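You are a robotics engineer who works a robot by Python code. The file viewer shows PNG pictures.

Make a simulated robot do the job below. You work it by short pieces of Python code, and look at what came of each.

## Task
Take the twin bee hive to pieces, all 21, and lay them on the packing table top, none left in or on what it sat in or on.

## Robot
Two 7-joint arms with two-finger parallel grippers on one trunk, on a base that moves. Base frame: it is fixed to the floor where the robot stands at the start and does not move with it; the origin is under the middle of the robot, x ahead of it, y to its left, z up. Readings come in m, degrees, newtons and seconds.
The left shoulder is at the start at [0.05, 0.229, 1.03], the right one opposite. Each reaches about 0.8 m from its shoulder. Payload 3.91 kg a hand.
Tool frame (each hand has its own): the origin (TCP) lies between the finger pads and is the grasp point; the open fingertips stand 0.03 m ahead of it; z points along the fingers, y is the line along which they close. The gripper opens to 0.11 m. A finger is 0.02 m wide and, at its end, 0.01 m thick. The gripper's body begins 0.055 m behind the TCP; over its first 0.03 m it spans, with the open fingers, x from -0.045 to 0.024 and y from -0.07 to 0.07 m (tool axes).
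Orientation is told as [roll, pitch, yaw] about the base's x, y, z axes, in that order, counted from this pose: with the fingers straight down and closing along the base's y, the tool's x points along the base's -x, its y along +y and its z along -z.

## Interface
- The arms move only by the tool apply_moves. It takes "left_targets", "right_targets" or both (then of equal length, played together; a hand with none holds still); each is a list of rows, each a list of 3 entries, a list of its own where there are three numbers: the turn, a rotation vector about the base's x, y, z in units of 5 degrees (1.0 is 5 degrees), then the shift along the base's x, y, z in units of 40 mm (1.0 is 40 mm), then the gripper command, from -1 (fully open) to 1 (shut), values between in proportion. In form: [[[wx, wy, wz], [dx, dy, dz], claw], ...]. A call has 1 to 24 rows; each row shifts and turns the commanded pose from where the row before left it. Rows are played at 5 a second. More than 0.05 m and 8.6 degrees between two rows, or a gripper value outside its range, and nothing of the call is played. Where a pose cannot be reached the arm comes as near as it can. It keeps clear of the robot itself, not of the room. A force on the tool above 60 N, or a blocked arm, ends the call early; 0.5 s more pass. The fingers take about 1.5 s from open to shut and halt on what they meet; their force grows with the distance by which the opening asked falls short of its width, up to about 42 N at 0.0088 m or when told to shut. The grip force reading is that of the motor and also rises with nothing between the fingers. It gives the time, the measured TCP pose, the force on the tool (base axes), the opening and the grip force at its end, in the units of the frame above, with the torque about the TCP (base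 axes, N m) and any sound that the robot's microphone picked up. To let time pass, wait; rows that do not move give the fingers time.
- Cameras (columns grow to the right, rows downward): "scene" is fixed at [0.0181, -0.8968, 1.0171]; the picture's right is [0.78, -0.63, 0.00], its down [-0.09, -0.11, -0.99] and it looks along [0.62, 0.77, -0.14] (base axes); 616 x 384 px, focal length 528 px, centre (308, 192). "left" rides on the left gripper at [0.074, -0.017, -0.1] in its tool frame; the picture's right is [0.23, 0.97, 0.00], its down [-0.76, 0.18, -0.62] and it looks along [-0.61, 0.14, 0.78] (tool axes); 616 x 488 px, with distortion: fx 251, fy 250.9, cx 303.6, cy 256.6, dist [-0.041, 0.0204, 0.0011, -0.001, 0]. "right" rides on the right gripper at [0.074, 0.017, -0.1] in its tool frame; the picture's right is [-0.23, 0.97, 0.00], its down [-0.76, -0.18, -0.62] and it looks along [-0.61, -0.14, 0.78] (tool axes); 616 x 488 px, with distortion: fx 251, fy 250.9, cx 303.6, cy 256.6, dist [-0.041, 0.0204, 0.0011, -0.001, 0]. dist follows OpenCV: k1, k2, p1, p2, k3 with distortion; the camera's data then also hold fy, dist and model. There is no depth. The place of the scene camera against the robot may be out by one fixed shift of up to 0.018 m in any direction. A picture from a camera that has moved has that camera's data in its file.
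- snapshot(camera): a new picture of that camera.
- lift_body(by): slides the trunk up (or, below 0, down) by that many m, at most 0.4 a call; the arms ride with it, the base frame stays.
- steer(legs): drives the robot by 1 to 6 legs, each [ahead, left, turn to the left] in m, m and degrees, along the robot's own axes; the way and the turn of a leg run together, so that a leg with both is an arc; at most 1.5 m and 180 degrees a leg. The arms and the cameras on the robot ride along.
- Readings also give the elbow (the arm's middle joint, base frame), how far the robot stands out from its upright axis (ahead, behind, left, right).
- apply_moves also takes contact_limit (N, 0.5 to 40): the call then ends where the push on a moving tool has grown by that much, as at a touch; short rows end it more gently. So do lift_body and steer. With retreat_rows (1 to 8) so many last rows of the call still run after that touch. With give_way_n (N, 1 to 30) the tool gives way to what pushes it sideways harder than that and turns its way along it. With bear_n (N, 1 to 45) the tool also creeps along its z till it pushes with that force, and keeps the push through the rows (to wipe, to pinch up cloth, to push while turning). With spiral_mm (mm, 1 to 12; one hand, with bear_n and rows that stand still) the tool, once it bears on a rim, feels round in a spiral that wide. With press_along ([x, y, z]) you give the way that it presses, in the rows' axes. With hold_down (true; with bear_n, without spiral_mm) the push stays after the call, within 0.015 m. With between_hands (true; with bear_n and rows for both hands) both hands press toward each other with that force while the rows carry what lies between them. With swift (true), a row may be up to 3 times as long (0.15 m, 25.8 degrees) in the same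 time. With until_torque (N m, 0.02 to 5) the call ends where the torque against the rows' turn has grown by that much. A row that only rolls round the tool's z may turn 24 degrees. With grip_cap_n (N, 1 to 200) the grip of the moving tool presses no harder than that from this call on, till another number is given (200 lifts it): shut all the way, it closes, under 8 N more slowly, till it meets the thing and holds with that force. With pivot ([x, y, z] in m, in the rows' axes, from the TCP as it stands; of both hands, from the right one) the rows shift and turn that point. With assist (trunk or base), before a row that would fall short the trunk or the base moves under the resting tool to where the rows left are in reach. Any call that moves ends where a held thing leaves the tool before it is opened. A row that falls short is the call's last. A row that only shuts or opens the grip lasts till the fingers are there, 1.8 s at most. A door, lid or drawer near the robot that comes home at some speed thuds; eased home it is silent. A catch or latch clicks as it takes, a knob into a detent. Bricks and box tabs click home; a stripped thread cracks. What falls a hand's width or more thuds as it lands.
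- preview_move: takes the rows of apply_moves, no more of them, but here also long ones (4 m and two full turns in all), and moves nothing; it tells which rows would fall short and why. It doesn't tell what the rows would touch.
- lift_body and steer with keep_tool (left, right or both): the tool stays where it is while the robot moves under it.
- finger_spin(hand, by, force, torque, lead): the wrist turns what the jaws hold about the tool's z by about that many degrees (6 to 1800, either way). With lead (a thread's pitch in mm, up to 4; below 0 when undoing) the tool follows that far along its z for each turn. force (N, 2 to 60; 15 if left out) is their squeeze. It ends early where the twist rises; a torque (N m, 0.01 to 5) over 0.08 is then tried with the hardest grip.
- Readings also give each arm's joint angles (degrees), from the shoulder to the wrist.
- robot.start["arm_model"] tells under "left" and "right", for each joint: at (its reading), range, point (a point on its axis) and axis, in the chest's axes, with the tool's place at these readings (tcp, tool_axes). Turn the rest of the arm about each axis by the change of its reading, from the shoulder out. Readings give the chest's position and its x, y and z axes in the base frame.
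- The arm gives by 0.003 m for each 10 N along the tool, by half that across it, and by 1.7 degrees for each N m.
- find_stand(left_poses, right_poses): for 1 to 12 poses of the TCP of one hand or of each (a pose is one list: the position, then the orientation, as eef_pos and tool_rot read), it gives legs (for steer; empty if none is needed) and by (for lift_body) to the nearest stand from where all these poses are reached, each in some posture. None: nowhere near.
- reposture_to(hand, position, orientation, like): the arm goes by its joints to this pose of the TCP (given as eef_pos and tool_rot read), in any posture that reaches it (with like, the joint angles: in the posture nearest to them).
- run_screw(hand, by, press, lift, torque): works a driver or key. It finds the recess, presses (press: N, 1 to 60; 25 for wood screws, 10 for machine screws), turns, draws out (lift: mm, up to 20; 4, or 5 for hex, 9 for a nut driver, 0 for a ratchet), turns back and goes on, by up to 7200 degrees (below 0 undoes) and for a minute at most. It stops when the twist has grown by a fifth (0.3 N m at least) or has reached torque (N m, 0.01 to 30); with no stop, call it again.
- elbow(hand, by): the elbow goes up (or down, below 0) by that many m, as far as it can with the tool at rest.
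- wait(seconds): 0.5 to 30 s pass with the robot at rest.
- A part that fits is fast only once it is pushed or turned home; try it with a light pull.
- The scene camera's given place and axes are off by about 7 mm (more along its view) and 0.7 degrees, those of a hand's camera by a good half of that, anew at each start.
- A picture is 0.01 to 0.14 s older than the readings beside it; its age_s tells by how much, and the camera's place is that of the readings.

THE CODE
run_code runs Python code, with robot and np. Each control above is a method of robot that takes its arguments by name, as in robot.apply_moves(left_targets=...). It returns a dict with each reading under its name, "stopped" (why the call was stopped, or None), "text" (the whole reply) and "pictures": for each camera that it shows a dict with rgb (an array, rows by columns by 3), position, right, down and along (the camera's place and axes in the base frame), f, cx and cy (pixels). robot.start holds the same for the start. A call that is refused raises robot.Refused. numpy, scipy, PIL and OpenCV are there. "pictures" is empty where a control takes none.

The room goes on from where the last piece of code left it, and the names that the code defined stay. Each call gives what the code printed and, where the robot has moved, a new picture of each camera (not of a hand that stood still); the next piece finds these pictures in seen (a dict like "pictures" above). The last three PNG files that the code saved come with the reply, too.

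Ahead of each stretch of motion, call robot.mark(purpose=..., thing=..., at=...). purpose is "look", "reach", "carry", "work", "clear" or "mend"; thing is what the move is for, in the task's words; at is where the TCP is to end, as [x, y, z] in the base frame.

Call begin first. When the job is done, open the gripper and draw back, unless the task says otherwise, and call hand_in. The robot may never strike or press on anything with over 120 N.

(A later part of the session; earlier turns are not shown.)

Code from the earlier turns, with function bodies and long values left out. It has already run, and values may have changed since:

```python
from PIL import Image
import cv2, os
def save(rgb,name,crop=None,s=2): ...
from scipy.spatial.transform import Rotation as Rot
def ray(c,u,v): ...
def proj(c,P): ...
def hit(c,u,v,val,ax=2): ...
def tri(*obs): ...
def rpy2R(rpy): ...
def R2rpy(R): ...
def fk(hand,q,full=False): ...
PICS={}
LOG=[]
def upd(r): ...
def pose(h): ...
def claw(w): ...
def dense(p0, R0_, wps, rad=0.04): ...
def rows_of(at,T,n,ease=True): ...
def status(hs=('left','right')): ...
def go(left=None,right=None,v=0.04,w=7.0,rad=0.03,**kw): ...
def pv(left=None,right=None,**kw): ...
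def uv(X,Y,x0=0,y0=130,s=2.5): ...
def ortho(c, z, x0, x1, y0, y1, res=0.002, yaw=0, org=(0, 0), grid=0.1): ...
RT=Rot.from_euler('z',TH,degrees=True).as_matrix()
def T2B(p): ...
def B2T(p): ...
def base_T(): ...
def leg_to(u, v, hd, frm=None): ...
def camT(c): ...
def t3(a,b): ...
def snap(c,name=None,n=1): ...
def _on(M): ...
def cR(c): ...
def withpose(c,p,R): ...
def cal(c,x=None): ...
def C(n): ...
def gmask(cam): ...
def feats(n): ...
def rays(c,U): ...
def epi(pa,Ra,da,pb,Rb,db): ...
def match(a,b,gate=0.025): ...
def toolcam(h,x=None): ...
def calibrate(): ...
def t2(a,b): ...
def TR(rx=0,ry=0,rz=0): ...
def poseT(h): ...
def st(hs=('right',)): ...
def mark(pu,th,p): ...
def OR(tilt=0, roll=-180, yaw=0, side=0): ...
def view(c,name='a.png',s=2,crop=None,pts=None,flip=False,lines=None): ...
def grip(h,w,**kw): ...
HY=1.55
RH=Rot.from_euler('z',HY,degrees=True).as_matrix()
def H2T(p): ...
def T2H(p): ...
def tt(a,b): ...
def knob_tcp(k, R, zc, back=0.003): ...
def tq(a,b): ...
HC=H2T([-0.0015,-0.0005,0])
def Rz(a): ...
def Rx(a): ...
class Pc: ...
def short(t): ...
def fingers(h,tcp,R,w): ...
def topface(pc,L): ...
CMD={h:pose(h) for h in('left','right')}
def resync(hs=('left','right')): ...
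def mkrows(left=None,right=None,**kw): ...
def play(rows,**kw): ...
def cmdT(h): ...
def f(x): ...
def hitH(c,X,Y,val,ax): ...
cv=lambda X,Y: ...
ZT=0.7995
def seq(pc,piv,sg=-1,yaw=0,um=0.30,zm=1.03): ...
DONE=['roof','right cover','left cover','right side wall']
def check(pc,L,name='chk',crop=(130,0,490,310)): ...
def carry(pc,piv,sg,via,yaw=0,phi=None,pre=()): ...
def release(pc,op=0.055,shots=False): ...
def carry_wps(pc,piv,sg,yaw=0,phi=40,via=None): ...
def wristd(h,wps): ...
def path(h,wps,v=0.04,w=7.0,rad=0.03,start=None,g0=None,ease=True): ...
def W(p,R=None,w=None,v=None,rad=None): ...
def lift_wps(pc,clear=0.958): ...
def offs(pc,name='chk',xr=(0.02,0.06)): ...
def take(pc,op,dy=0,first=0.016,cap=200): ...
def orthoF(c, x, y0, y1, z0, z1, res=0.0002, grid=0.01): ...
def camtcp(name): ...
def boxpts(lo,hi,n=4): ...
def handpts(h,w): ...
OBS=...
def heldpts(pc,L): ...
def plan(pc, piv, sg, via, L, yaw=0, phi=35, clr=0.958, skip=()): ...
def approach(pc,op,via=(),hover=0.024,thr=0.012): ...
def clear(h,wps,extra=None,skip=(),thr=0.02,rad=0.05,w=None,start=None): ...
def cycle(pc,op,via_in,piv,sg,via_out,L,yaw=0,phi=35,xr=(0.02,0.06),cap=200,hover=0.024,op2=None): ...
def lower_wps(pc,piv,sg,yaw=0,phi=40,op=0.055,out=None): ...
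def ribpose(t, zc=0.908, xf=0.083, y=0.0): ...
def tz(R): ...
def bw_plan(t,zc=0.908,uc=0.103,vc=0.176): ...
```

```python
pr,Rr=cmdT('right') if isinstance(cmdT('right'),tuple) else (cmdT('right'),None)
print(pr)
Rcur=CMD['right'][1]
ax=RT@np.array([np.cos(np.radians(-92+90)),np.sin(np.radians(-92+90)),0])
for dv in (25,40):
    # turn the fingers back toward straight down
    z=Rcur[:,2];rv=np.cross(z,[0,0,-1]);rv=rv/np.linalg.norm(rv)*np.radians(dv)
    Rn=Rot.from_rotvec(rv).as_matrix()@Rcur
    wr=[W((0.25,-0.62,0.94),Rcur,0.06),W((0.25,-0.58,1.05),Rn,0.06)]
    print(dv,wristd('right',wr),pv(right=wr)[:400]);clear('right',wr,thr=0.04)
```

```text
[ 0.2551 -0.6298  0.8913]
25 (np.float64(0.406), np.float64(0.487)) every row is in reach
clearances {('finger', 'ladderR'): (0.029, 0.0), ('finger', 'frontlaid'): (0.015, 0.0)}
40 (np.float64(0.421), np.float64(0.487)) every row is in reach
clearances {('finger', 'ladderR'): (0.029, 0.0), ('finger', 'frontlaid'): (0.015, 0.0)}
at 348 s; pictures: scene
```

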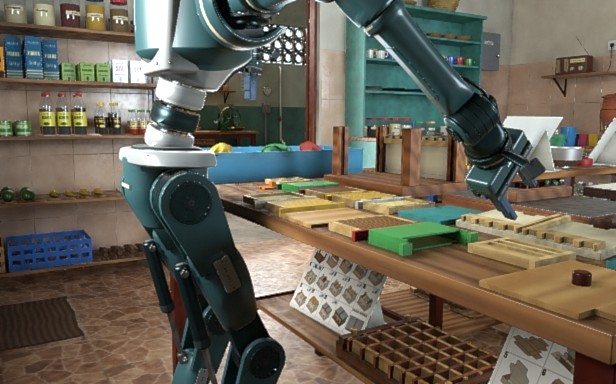

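```python
wr=[W((0.25,-0.62,0.94),Rcur,0.06),W((0.25,-0.58,1.06),Rn,0.11)]
mark('clear','front wall',(0.25,-0.58,1.06));go(right=wr);st(('right',));snap('right','Rend',3)
t=60;p,R,ext,cen,Rf,pf=bw_plan(t);hov=p-0.05*tz(R)
w1=[W((0.33,0.13,1.07),OR(t*0.6,180,-15),0.05),W(hov+[-0.05,0,0.04],R,0.05),W(hov,R,0.05)]
print(pv(left=w1));clear('left',w1,thr=0.04)
mark('reach','back wall',hov);go(left=w1);st(('left',));snap('left','Lbw1',3)
c=C('Rend');Image.fromarray(np.hstack([ortho(c,ZT,0.0,0.7,-0.95,-0.25,res=0.001,grid=0.05),ortho(c,ZT+0.028,0.0,0.7,-0.95,-0.25,res=0.001,grid=0.05)])).save('a.png')
view('Lbw1','b.png',s=2)
print(cmdT('left'),camtcp('Lbw1'))
```

```text
right T [ 0.2501 -0.5809  1.0589] rpy [-11.7  -1.2  93. ] F [-0.9  0.3 -0.5] M [ 0.   -0.01 -0.02] open 0.1096 gf 0.0 elb [-0.059 -0.541  1.362] q [8.6, 116.9, -33.2, 98.7, -60.9, 53.9, 78.6]
t 350.4 stopped None base [-0.1119 -0.0257  0.2   ] chest z 1.2336 []
every row is in reach
clearances {('finger', 'back'): (0.032, 1.0), ('finger', 'post-1+1'): (0.037, 0.67)}
left T [0.5513 0.0085 0.9396] rpy [   0.3   60.2 -178.5] F [-1.  -0.5 -0.2] M [0.02 0.03 0.03] open 0.0498 gf 0.0 elb [0.235 0.236 1.154] q [76.8, 9.8, -107.9, 68.6, -164.1, 55.8, 99.5]
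t 354.6 stopped None base [-0.1119 -0.0257  0.3   ] chest z 1.2332 []
[0.55   0.007  0.9393] [0.5508 0.0082 0.9409]
at 355 s; pictures: scene, right, left, a.png, b.png
```

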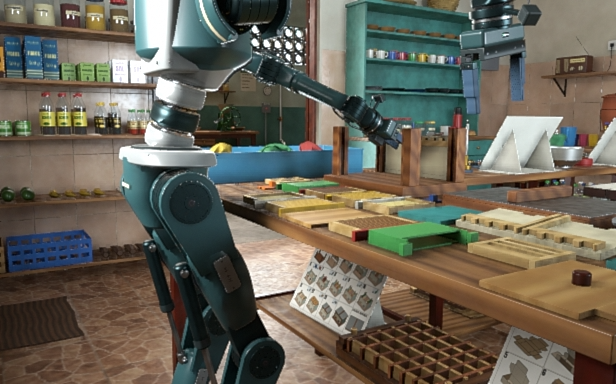

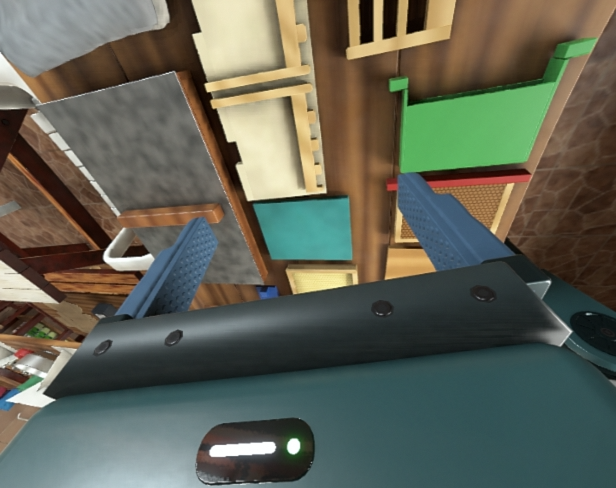

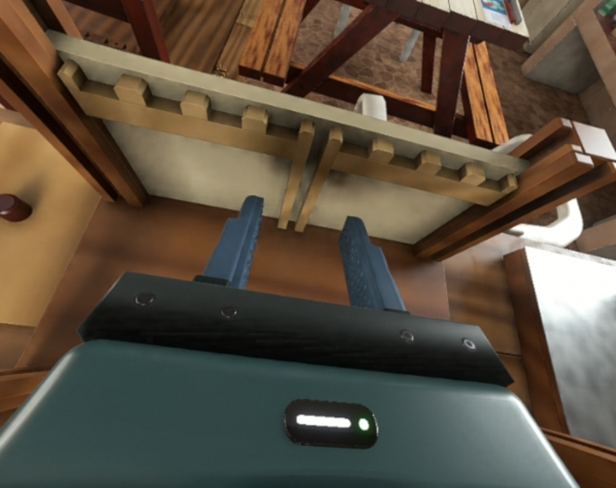

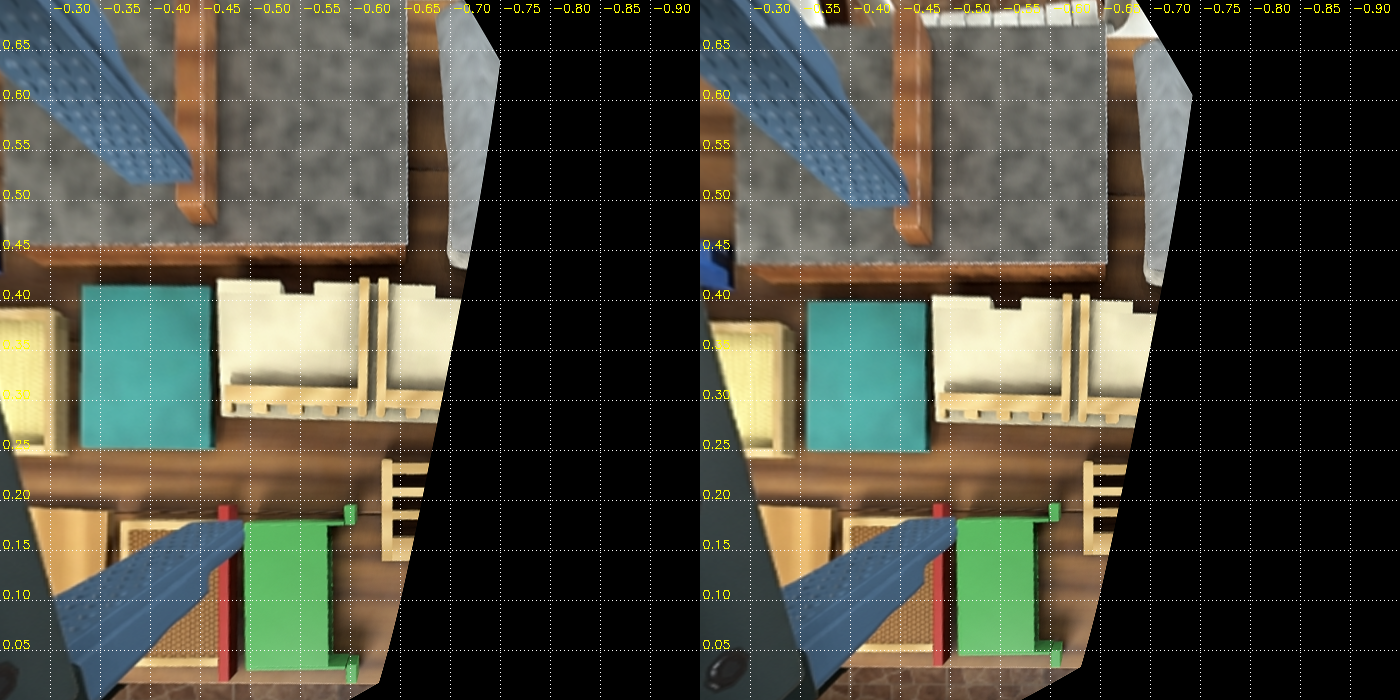

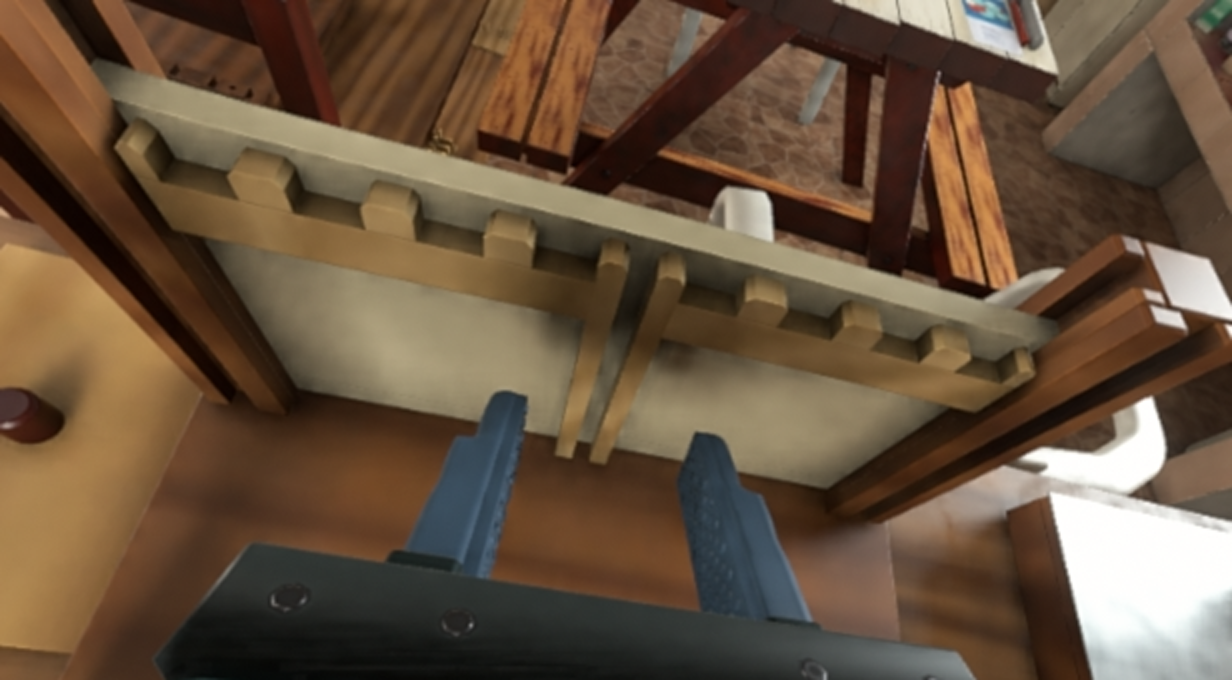

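```python
c=C('Lbw1')
view('Lbw1','a.png',s=7,crop=(235,100,385,250))
im=ortho(c,0.835,0.04,0.13,-0.16,0.16,res=0.00025,yaw=HY,org=tuple(HC[:2]),grid=0.01)
Image.fromarray(im).save('b.png')
print(c['position'],T2H(c['position']))
```

```text
[0.4985 0.0256 1.0586] [-0.0423  0.02    1.0586]
at 355 s; pictures: a.png, b.png
```

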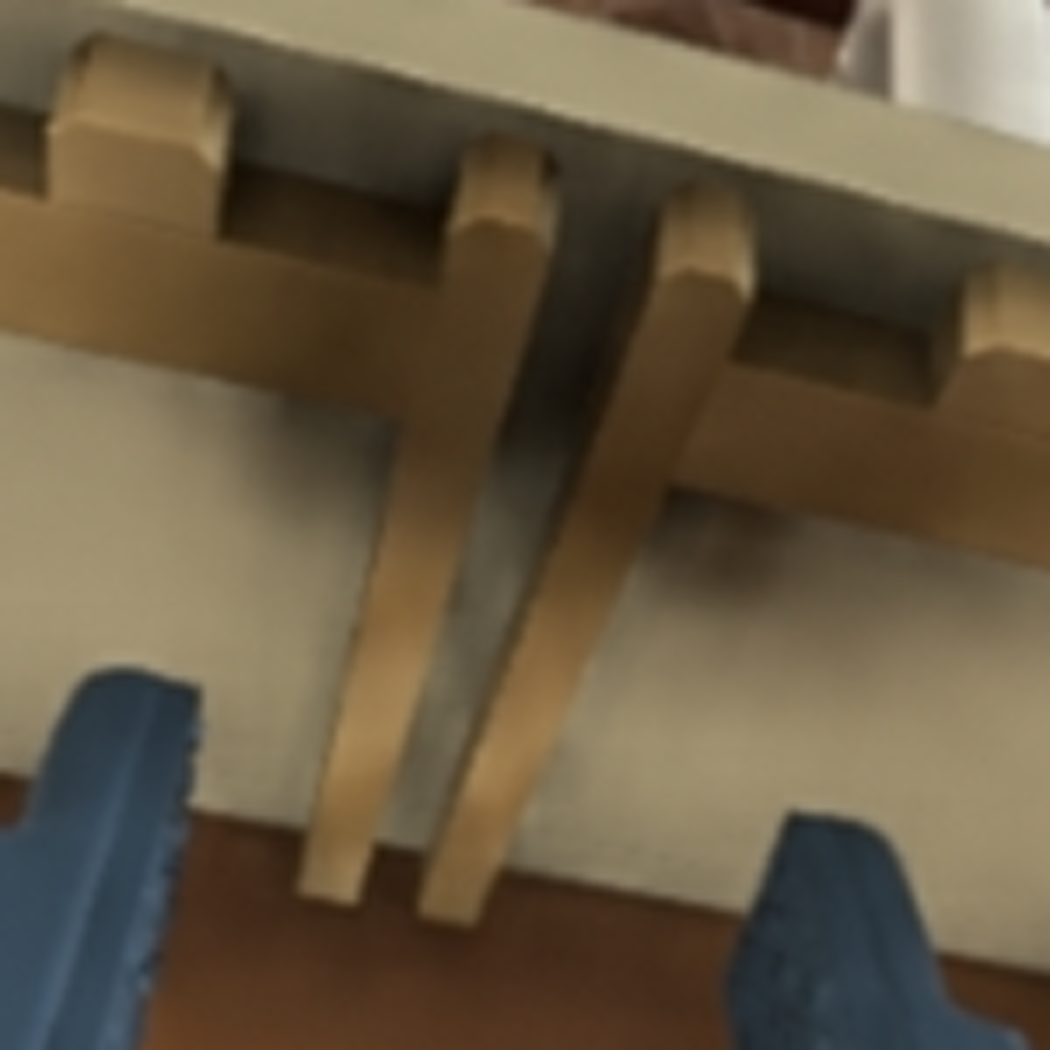

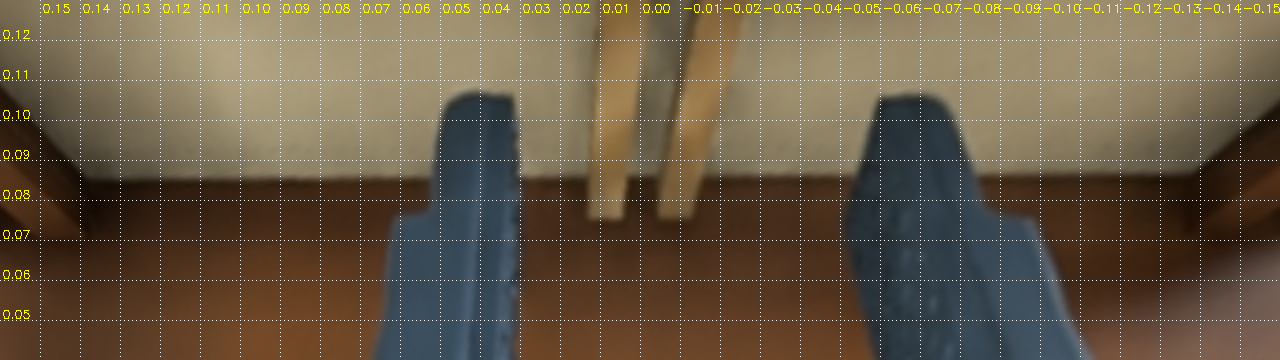

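```python
def px(x,y): return (235+x/7,100+y/7)
for nm,(x,y) in {'rail lower L':(400,420),'rail lower R':(665,485),'rail top L':(430,285),'ribtop L':(495,220),'ribtop R':(703,270)}.items():
    print(nm,np.round(hitH(c,*px(x,y),0.0757,0),4))
for nm,(x,y) in {'top inner':(620,120),'top outer':(700,35)}.items():
    print(nm,np.round(hitH(c,*px(x,y),0.958,2),4))
print('fingertip corners',[np.round(T2H(camtcp('Lbw1')+(RT.T@R)@np.array([0.01,s*0.025,0.03])),4) for s in(-1,1)])
pts=[camtcp('Lbw1')+(RT.T@R)@np.array([xx,s*0.025,0.03]) for s in(-1,1) for xx in (-0.01,-0.005,0,0.005,0.01)]
view('Lbw1','a.png',s=7,crop=(235,170,385,290),pts=np.array(pts))
Image.fromarray(orthoF(c,0.0757,-0.06,0.06,0.83,0.97,res=0.0002)).save('b.png')
```

```text
rail lower L [0.0757 0.0138 0.9309]
rail lower R [ 0.0757 -0.012   0.9304]
rail top L [0.0757 0.0139 0.9472]
ribtop L [0.0757 0.01   0.9553]
ribtop R [ 0.0757 -0.0075  0.9555]
top inner [0.0873 0.0011 0.958 ]
top outer [ 0.1001 -0.0051  0.958 ]
fingertip corners [array([0.0405, 0.0262, 0.9345]), array([ 0.0405, -0.0238,  0.9345])]
at 355 s; pictures: a.png, b.png
```

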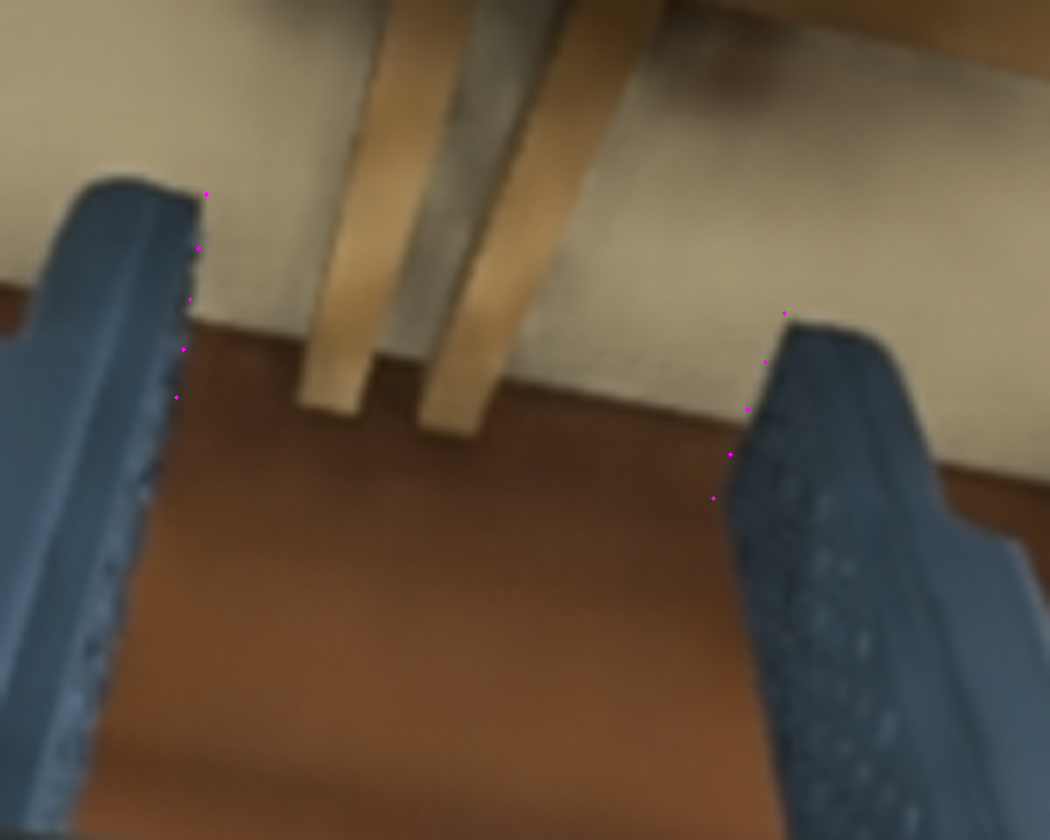

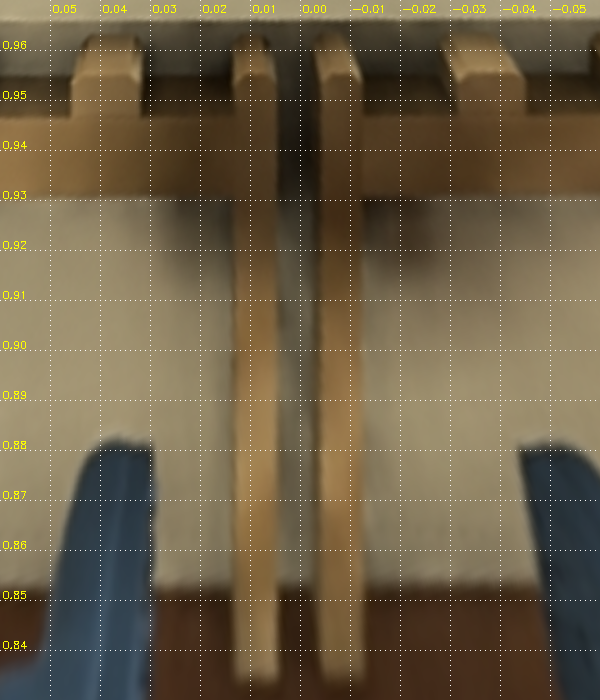

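```python
err=cmdT('left')-camtcp('Lbw1')
pg=ribpose(60,zc=0.905,xf=0.0845,y=0.0005)+err
mark('reach','back wall',pg)
go(left=[W(pg-0.010*tz(R),R,0.044)],rad=0.005)
go(left=[W(pg,R,0.044)],v=0.005,rad=0.002,contact_limit=5);st(('left',))
snap('left','Lbw2',3);print(T2H(camtcp('Lbw2')),T2H(pg-err))
view('Lbw2','a.png',s=5,crop=(205,110,425,290))
```

```text
left T [0.5947 0.0074 0.9098] rpy [   0.3   60.  -178.4] F [-0.  -0.6 -0.2] M [0.01 0.   0.02] open 0.0433 gf 0.2 elb [0.239 0.189 1.142] q [75.1, 0.7, -113.9, 47.1, -159.5, 42.8, 99.7]
t 357.2 stopped None base [-0.1119 -0.0257  0.3   ] chest z 1.2308 []
[ 0.0522 -0.0028  0.9118] [0.0535 0.0005 0.9113]
at 357 s; pictures: scene, left, a.png
```

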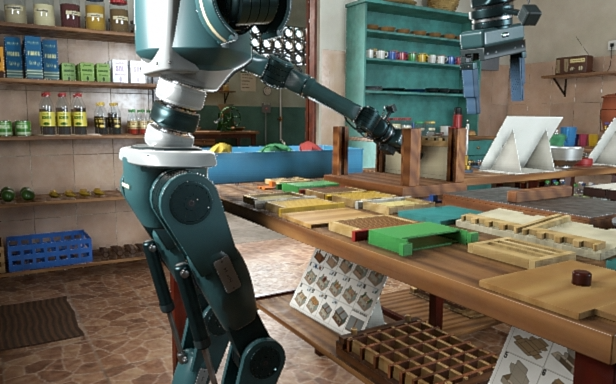

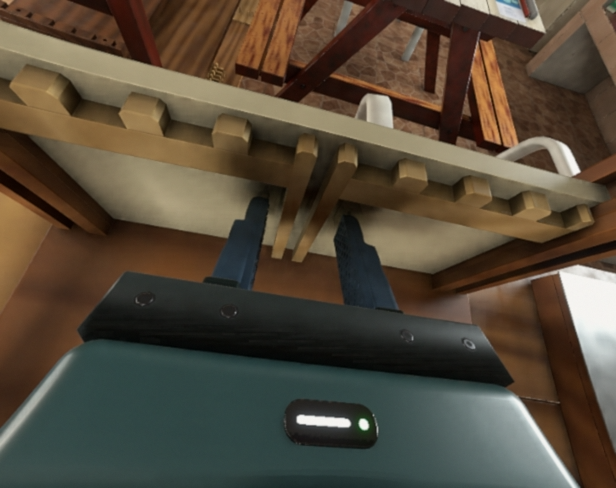

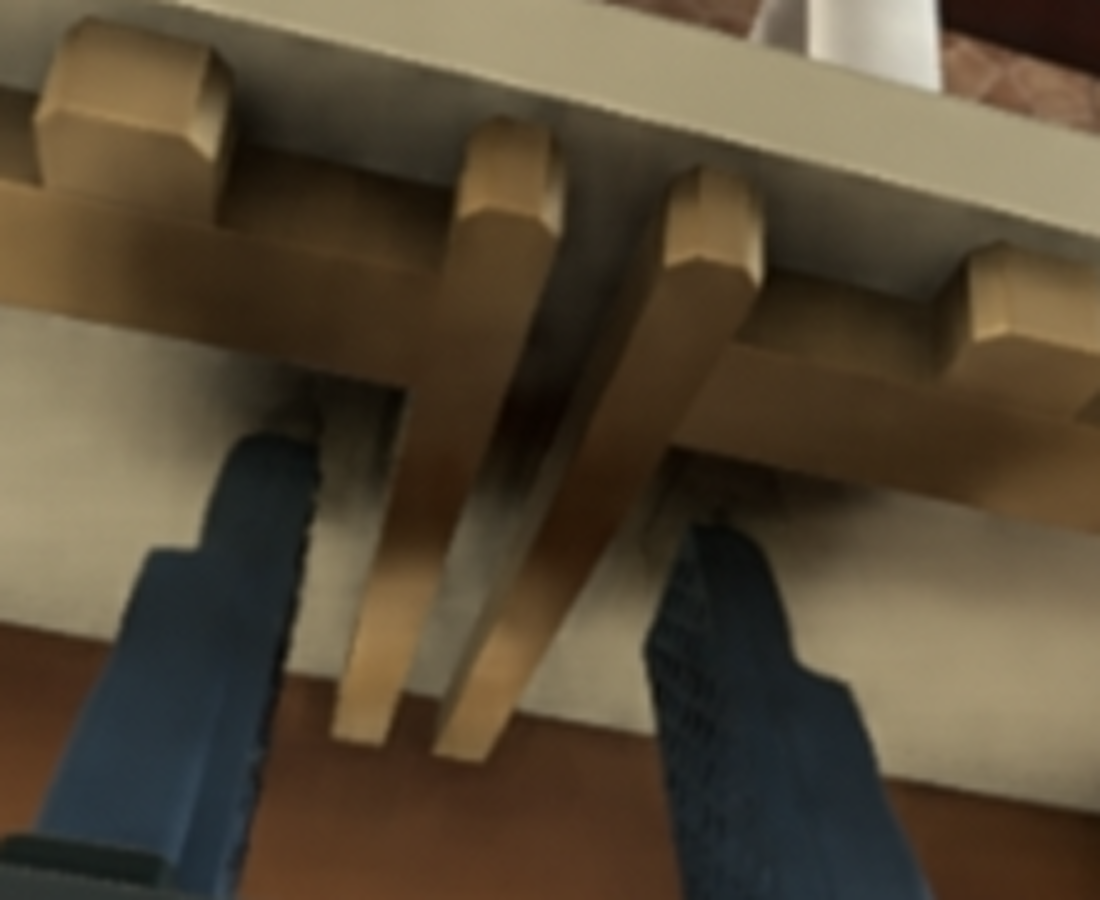

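```python
c=C('Lbw2')
def px2(x,y): return (205+x/5,110+y/5)
bl=hitH(c,*px2(331,738),0.835,2);br=hitH(c,*px2(488,762),0.835,2);wl=hitH(c,*px2(310,677),0.835,2);wr_=hitH(c,*px2(580,723),0.835,2)
print(bl,br,wl,wr_)
xr=(bl[0]+br[0])/2
for nm,(x,y) in {'rail lower L':(406,388),'rail lower R':(669,447)}.items(): print(nm,np.round(hitH(c,*px2(x,y),xr,0),4))
tc=T2H(camtcp('Lbw2'));print('tcp',tc,'front corner x',tc[0]+0.031)
# triangulation of the ribs' foot from both pictures
```

```text
[0.0743 0.0112 0.835 ] [ 0.0748 -0.0153  0.835 ] [0.0844 0.0163 0.835 ] [ 0.0848 -0.0305  0.835 ]
rail lower L [0.0746 0.0118 0.9305]
rail lower R [ 0.0746 -0.0146  0.9301]
tcp [ 0.0522 -0.0028  0.9118] front corner x 0.08323984294069084
at 357 s; pictures: none, as the robot has not moved
```

```python
mark('carry','back wall',pf)
grip('left',0.0,grip_cap_n=200);st(('left',))
snap('left','Lbw3',2)
p0=cmdT('left')
go(left=[W(p0+[0,0,0.02],R,0.0)],v=0.006,rad=0.002,contact_limit=12);st(('left',))
snap('left','Lbw4',2)
a=C('Lbw3')['rgb'][:330];b=C('Lbw4')['rgb'][:330]
Image.fromarray(cv2.resize(np.vstack([a,b]),None,fx=1.6,fy=1.6,interpolation=cv2.INTER_CUBIC)).save('a.png')
```

```text
left T [0.5945 0.0082 0.9119] rpy [   0.3   60.  -178.3] F [-1.1  3.1 -0.6] M [-0.    0.01 -0.02] open 0.0252 gf 42.0 elb [0.239 0.189 1.142] q [75.1, 0.7, -113.8, 47.0, -159.4, 43.0, 99.6]
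t 358.0 stopped None base [-0.1119 -0.0257  0.3   ] chest z 1.2307 []
left T [0.5954 0.008  0.9278] rpy [   0.1   59.9 -178.4] F [-3.8  2.3 -4.6] M [ 0.07 -0.01  0.13] open 0.0252 gf 42.2 elb [0.244 0.194 1.156] q [77.1, 2.1, -113.0, 50.4, -157.8, 44.7, 98.1]
t 359.3 stopped None base [-0.112  -0.0257  0.3   ] chest z 1.2307 []
at 359 s; pictures: scene, left, a.png
```

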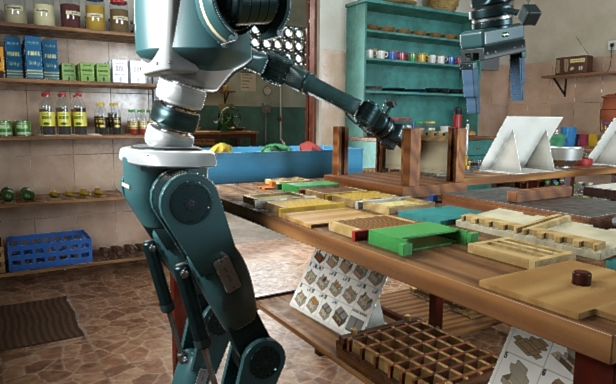

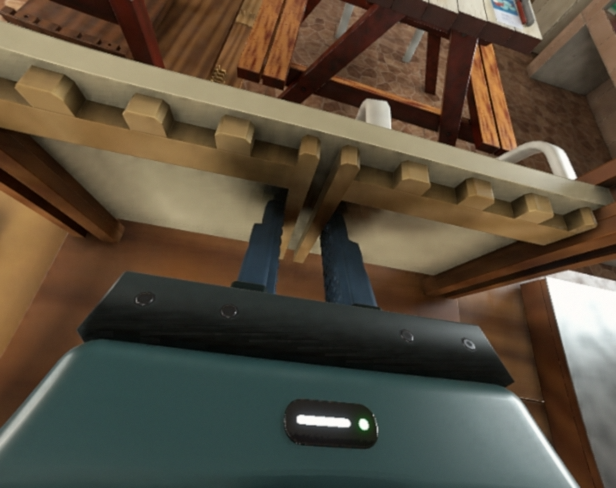

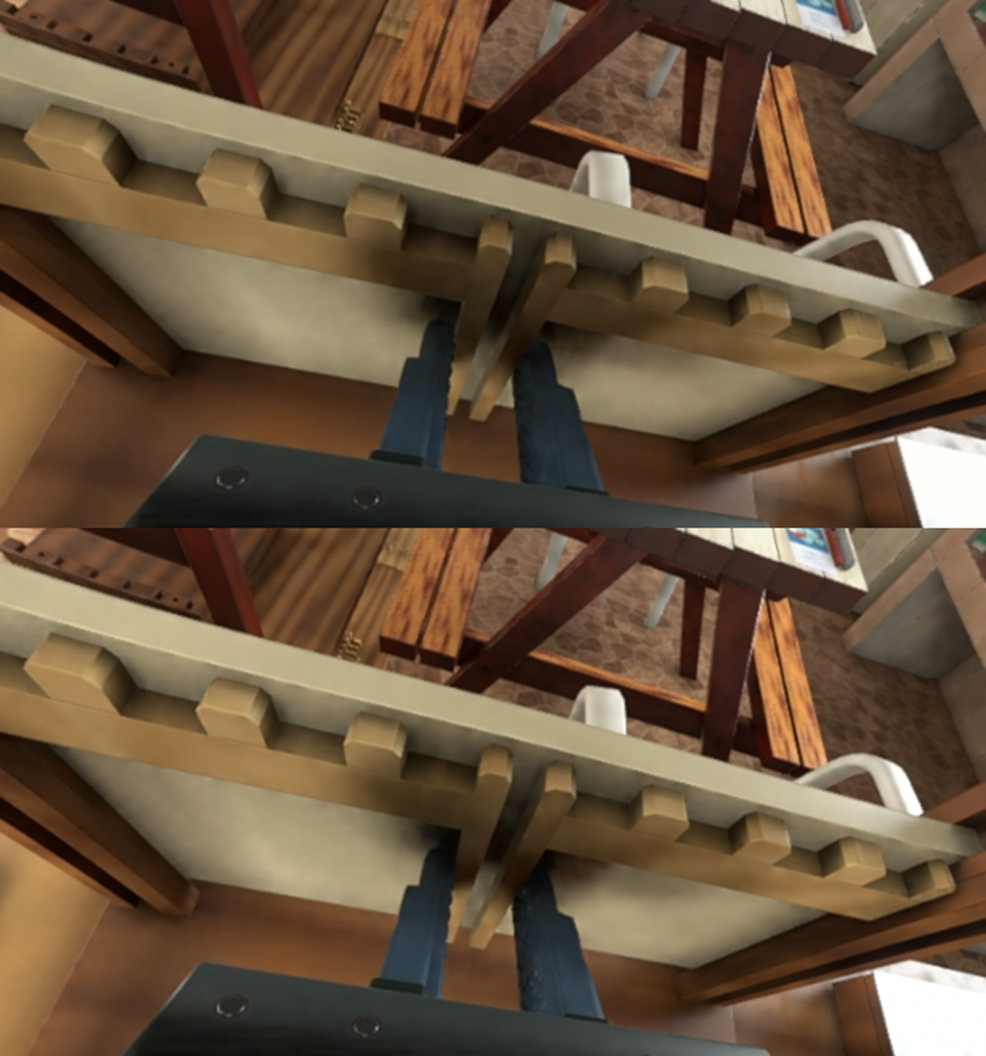

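```python
p1=p0+[-0.0012,0.0008,0]
wl=[W(p1+[0,0,0.035],R,0.0),W(p1+[0,0,0.172],R,0.0)]
print(pv(left=wl))
go(left=wl,v=0.012,rad=0.004,contact_limit=12);st(('left',))
snap('left','Lbw5',2);snap('scene','S_bw5',2)
view('S_bw5','a.png',s=4,crop=(300,50,520,220))
```

```text
every row is in reach
left T [0.593  0.0091 1.0831] rpy [   0.3   59.9 -178.3] F [-0.2 -0.2 -2.4] M [-0.01  0.08  0.05] open 0.0252 gf 42.0 elb [0.247 0.232 1.249] q [94.1, 9.3, -107.9, 67.0, -142.1, 54.4, 86.3]
t 365.8 stopped None base [-0.1119 -0.0257  0.3   ] chest z 1.2317 []
at 366 s; pictures: scene, left, a.png
```

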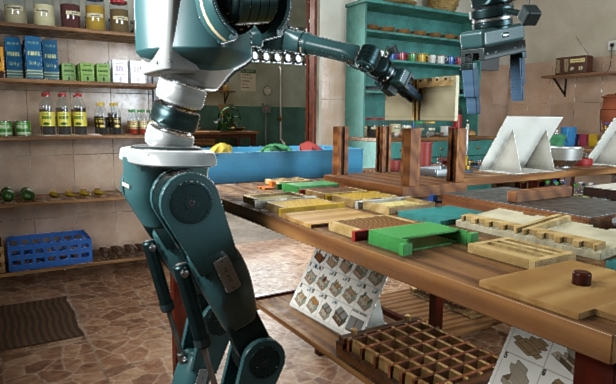

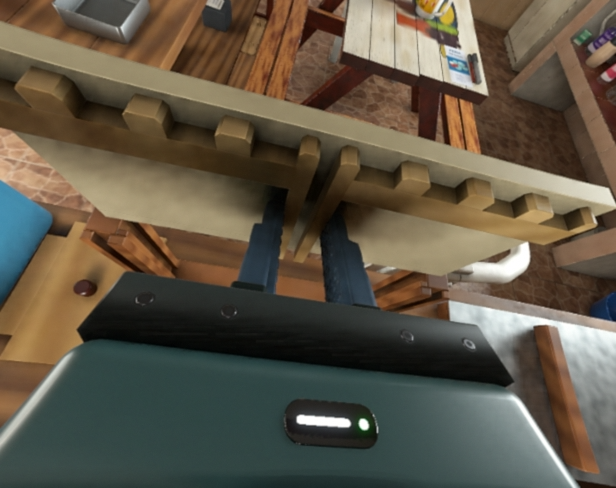

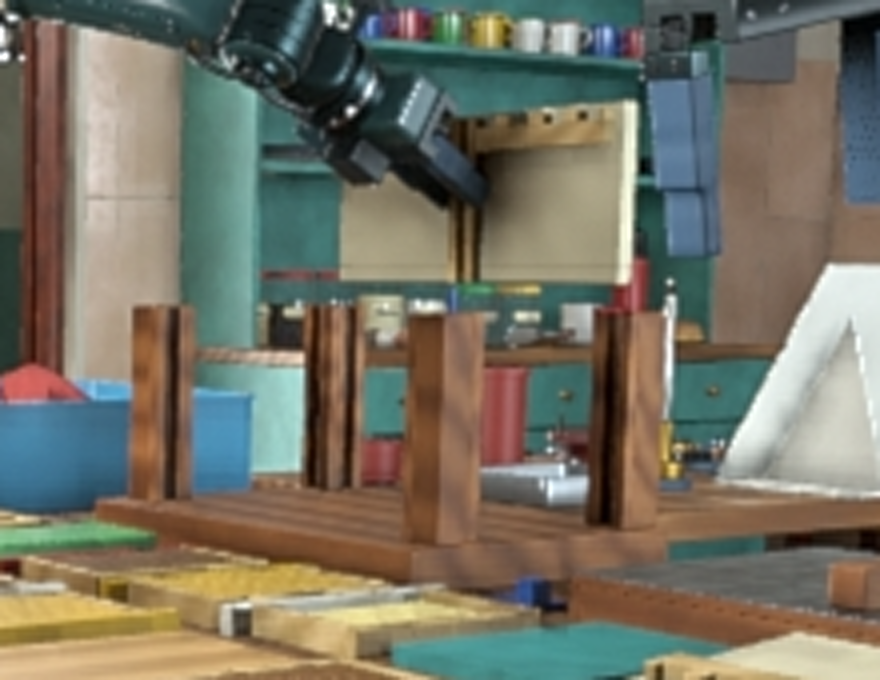

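```python
OBS.pop('back',None)
tcH=np.array([0.0522,-0.0018,0.912]);RTl=RT.T@R
PH=np.vstack([boxpts((0.0846,-0.148,0.835),(0.097,0.144,0.9595),6),boxpts((0.0746,-0.135,0.835),(0.0846,0.135,0.955),3)])
ext=((PH-tcH)@RH.T)@RTl;cen=((np.array([0.097,-0.0018,0.8972])-tcH)@RH.T)@RTl
Rf=OR(-30,180,0);uc,vc=0.103,0.177
pf=np.array([uc,vc,ZT])-(RT.T@Rf)@cen;print(pf)
w2=[W((0.50,0.02,1.092),OR(52,180,1),0.0),W((0.37,0.06,1.085),OR(28,180,0),0.0),W((0.21,0.15,0.99),OR(-12,180,0),0.0),W(pf+[0.004,0,0.075],Rf,0.0),W(pf+[0,0,0.03],Rf,0.0)]
print(wristd('left',w2),pv(left=w2+[W(pf,Rf,0.0)],v=0.03,w=5))
clear('left',w2,ext,thr=0.04,rad=0.05,w=0.025);
# the slot, from the earlier pictures
print([k for k in PICS if k.startswith('L')][-14:])
```

```text
[0.1178 0.177  0.8443]
(np.float64(0.313), np.float64(0.529)) every row is in reach
clearances {('held', 'table'): (0.03, 1.0), ('held', 'tub'): (0.027, 0.95), ('held', 'near row'): (0.027, 1.0), ('held', 'post-1-1'): (0.027, 0.23), ('held', 'post-1+1'): (0.017, 0.29), ('held', 'post+1-1'): (0.021, 0.0), ('held', 'post+1+1'): (0.021, 0.0), ('held', 'gateL'): (0.024, 1.0)}
['Llay13', 'Llay14', 'Llay15', 'Llay16', 'Llay17', 'L31', 'L32', 'L33', 'L34', 'Lbw1', 'Lbw2', 'Lbw3', 'Lbw4', 'Lbw5']
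at 366 s; pictures: scene
```

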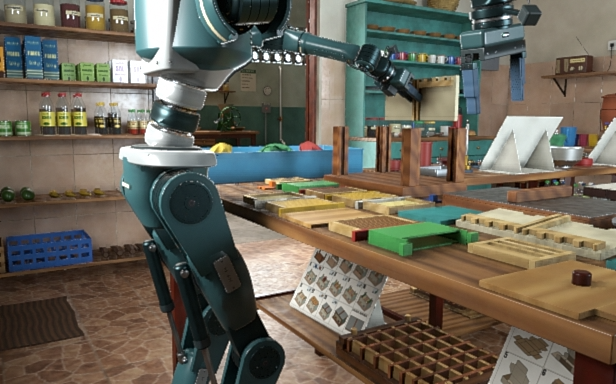

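```python
w2=[W((0.50,0.02,1.100),OR(52,180,1),0.0),W((0.36,0.06,1.098),OR(26,180,0),0.0),W((0.21,0.15,0.995),OR(-12,180,0),0.0),W(pf+[0.004,0,0.075],Rf,0.0),W(pf+[0,0,0.03],Rf,0.0)]
print(pv(left=w2,v=0.03,w=5));clear('left',w2,ext,thr=0.03,rad=0.05,w=0.025)
mark('carry','back wall',pf)
go(left=w2,v=0.03,w=5,rad=0.05);st(('left',))
snap('left','Lbw6',3);snap('scene','S_bw6',3)
c=C('Lbw6');print(camtcp('Lbw6'),cmdT('left'))
Image.fromarray(np.hstack([ortho(c,ZT,-0.05,0.35,-0.08,0.42,res=0.0008,grid=0.05),ortho(c,ZT+0.042,-0.05,0.35,-0.08,0.42,res=0.0008,grid=0.05)])).save('a.png')
view('S_bw6','b.png',s=5,crop=(180,120,400,240))
```

```text
every row is in reach
clearances {('held', 'tub'): (0.027, 0.95), ('held', 'near row'): (0.027, 1.0), ('held', 'post-1+1'): (0.028, 0.29), ('held', 'post+1-1'): (0.021, 0.0), ('held', 'post+1+1'): (0.021, 0.0), ('held', 'gateL'): (0.024, 1.0)}
left T [0.1182 0.1757 0.8741] rpy [  0.3 -29.9 179.8] F [ 0.8  0.2 -3.2] M [-0.   -0.04  0.01] open 0.0252 gf 42.2 elb [0.139 0.434 1.176] q [77.9, 51.1, -117.0, 121.2, -87.0, 73.2, 66.4]
t 370.8 stopped None base [-0.1119 -0.0257  0.2   ] chest z 1.2306 []
[0.1171 0.1747 0.8755] [0.1178 0.177  0.8743]
at 371 s; pictures: scene, left, a.png, b.png
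```

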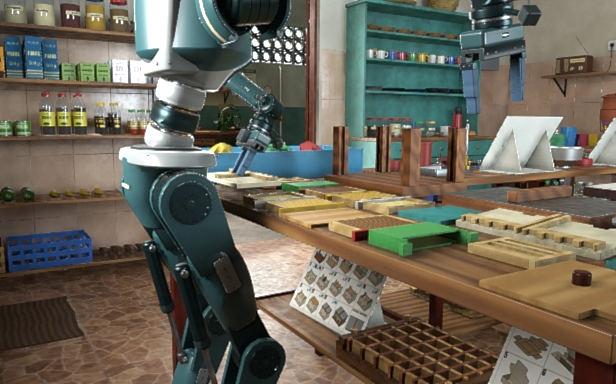

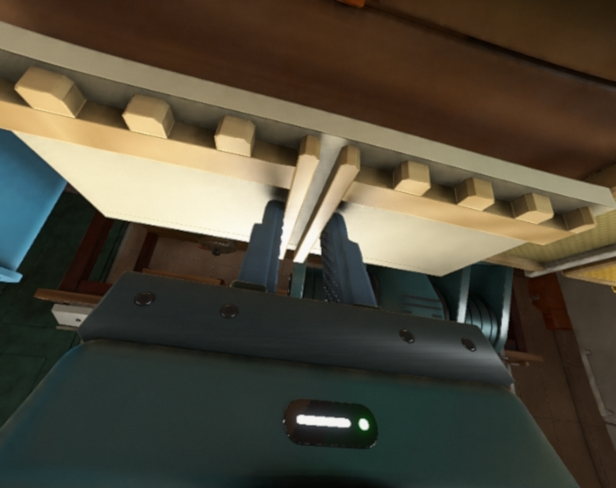

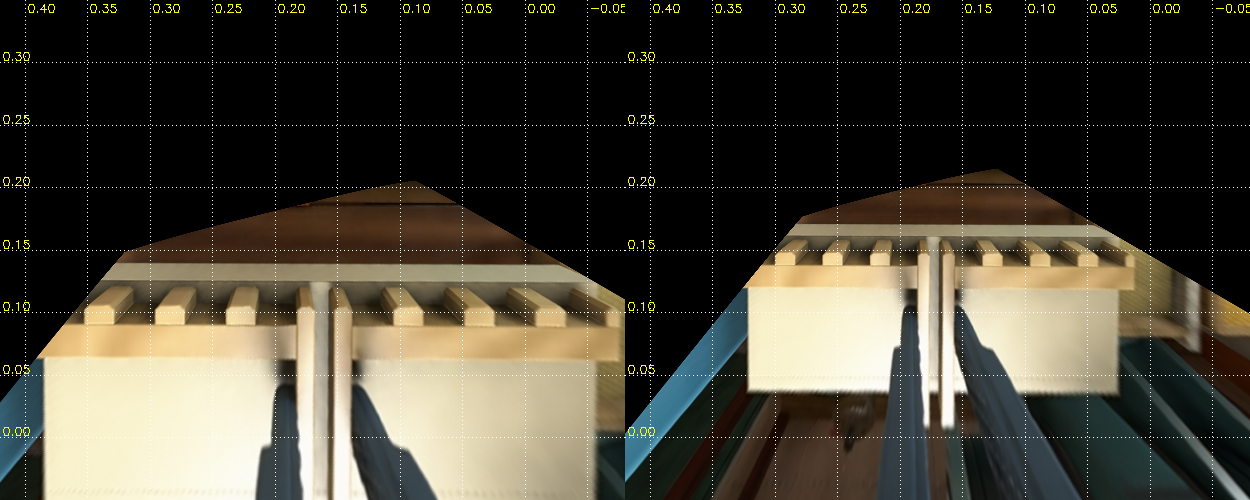

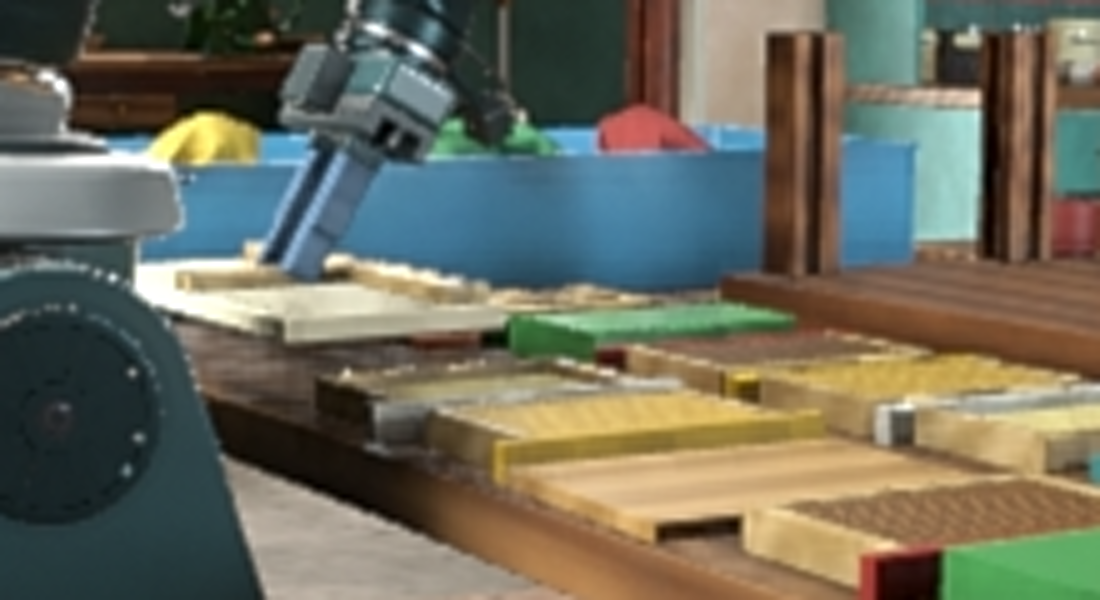

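```python
pf2=pf+[0.002,0.001,0]
go(left=[W(pf2+[0,0,-0.005],Rf,0.0)],v=0.004,rad=0.002,contact_limit=4);st(('left',))
print(LOG[-1][:400])
snap('left','Lbw7',2);view('Lbw7','a.png',s=1.8)
```

```text
STOPPED: stopped in row 10 (left hand): the force on the tool changed by as much as was asked; the commanded pose now lies on the row's line, as far along as the tool got
left T [0.1214 0.1783 0.8435] rpy [  0.3 -29.8 179.8] F [ 0.1  0.7 -2.3] M [0.05 0.02 0.  ] open 0.0252 gf 42.2 elb [0.143 0.424 1.165] q [74.3, 49.4, -117.8, 116.5, -89.1, 70.7, 64.2]
t 373.4 stopped stopped in row 10 (left hand): the force on the tool changed by as much as was asked; the commanded pose now lies on the row's line, as far along as the tool got base [-0.1119 -0.0257  0.2   ] chest z 1.2306 []
time: 373.4
left_eef_pos: [0.8074, 0.3782, 0.8435]
left_tool_rot: [0.3, -29.8, 172.4]
left_wrist_force: [0.2, 0.7, -2.3]
left_torque: [0.05, 0.01, 0.0]
left_opening: 0.0252
left_finger_force: 42.2
left_joint angles: [74.3, 49.4, -117.8, 116.5, -89.1, 70.7, 64.2]
left_elbow: [0.8602, 0.6186, 1.1654]
right_eef_pos: [0.8373, -0.3912, 1.0586]
right_tool_rot: [-11.7, -1.2, 85.6]
right_wrist_force: [0.1
at 373 s; pictures: scene, left, a.png
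```

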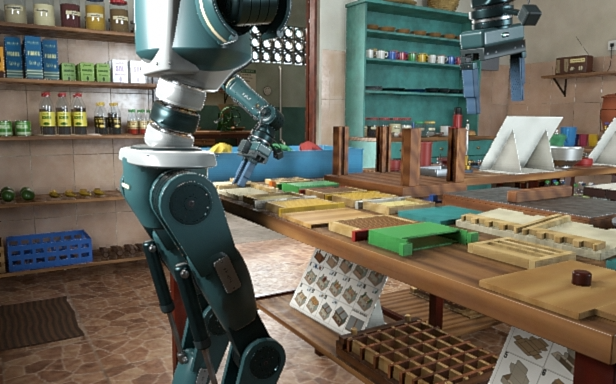

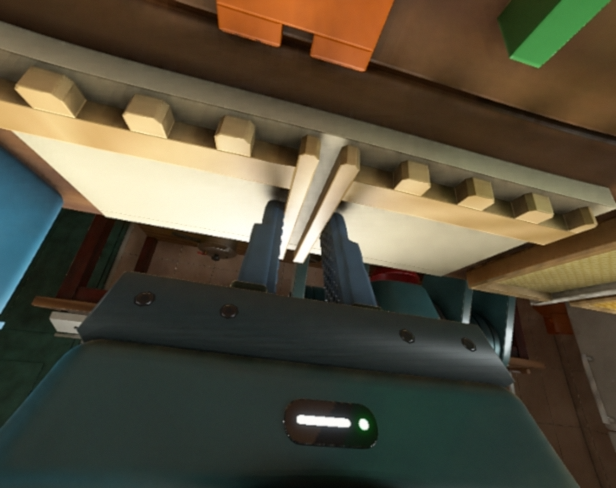

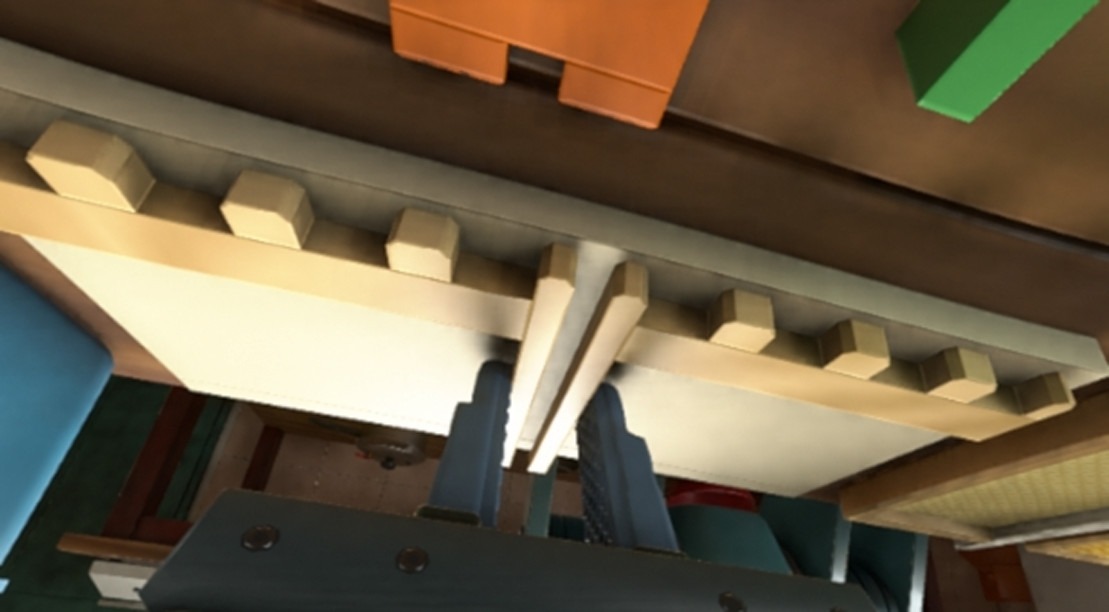

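```python
resync() if False else None
pn=cmdT('left');pe=np.array([0.26,0.20,1.08])
wu=[W(pn+[0.004,0,0.04],Rf,0.055),W((0.20,0.19,0.99),OR(-12,180,0),0.09),W(pe,OR(0,180,0),0.11)]
print(pv(left=wu),wristd('left',wu));clear('left',wu,thr=0.03,w=0.06)
mark('clear','back wall',pe)
grip('left',0.05);st(('left',))
go(left=wu);st(('left','right'));DONE.append('back wall')
snap('left','Lend',3);snap('scene','Send',3);snap('right','Rend2',3)
c=C('Lend')
Image.fromarray(ortho(c,ZT+0.01,-0.05,0.5,-0.35,0.5,res=0.0007,grid=0.05)).save('a.png')
view('Send','b.png',s=3,crop=(190,100,616,384))
print(len(DONE),DONE)
```

```text
every row is in reach (np.float64(0.305), np.float64(0.356))
clearances {('finger', 'table'): (0.013, 0.0)}
left T [0.1213 0.1783 0.8435] rpy [  0.3 -29.8 179.8] F [-0.3  0.6  0.5] M [0.02 0.   0.01] open 0.0502 gf 0.1 elb [0.143 0.424 1.165] q [74.3, 49.4, -117.8, 116.4, -89.1, 70.7, 64.2]
t 374.1 stopped None base [-0.1119 -0.0257  0.3   ] chest z 1.2306 []
left T [0.261  0.2017 1.0813] rpy [ -0.1  -0.2 180. ] F [ 1.1  1.3 -0.1] M [ 0.01  0.02 -0.02] open 0.1097 gf 0.1 elb [0.107 0.455 1.276] q [104.7, 59.5, -98.5, 123.4, -81.4, 89.6, 63.0]
right T [ 0.2502 -0.5808  1.0587] rpy [-11.9  -1.2  93. ] F [-0.   0.3 -0.4] M [0.   0.   0.01] open 0.1096 gf 0.1 elb [-0.061 -0.539  1.362] q [8.9, 117.1, -33.3, 98.7, -60.6, 54.0, 78.5]
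t 376.3 stopped None base [-0.1119 -0.0257  0.3   ] chest z 1.2305 []
20 ['roof', 'right cover', 'left cover', 'right side wall', 'white frame (right)', 'yellow frame (right)', 'divider', 'red frame (right)', 'feeder ladder (right)', 'green feeder (right)', 'blue gate', 'left side wall', 'white frame (left)', 'yellow frame (left)', 'red frame (left)', 'feeder ladder (left)', 'green feeder (left)', 'orange gate', 'front wall', 'back wall']
at 376 s; pictures: scene, left, a.png, b.png
```

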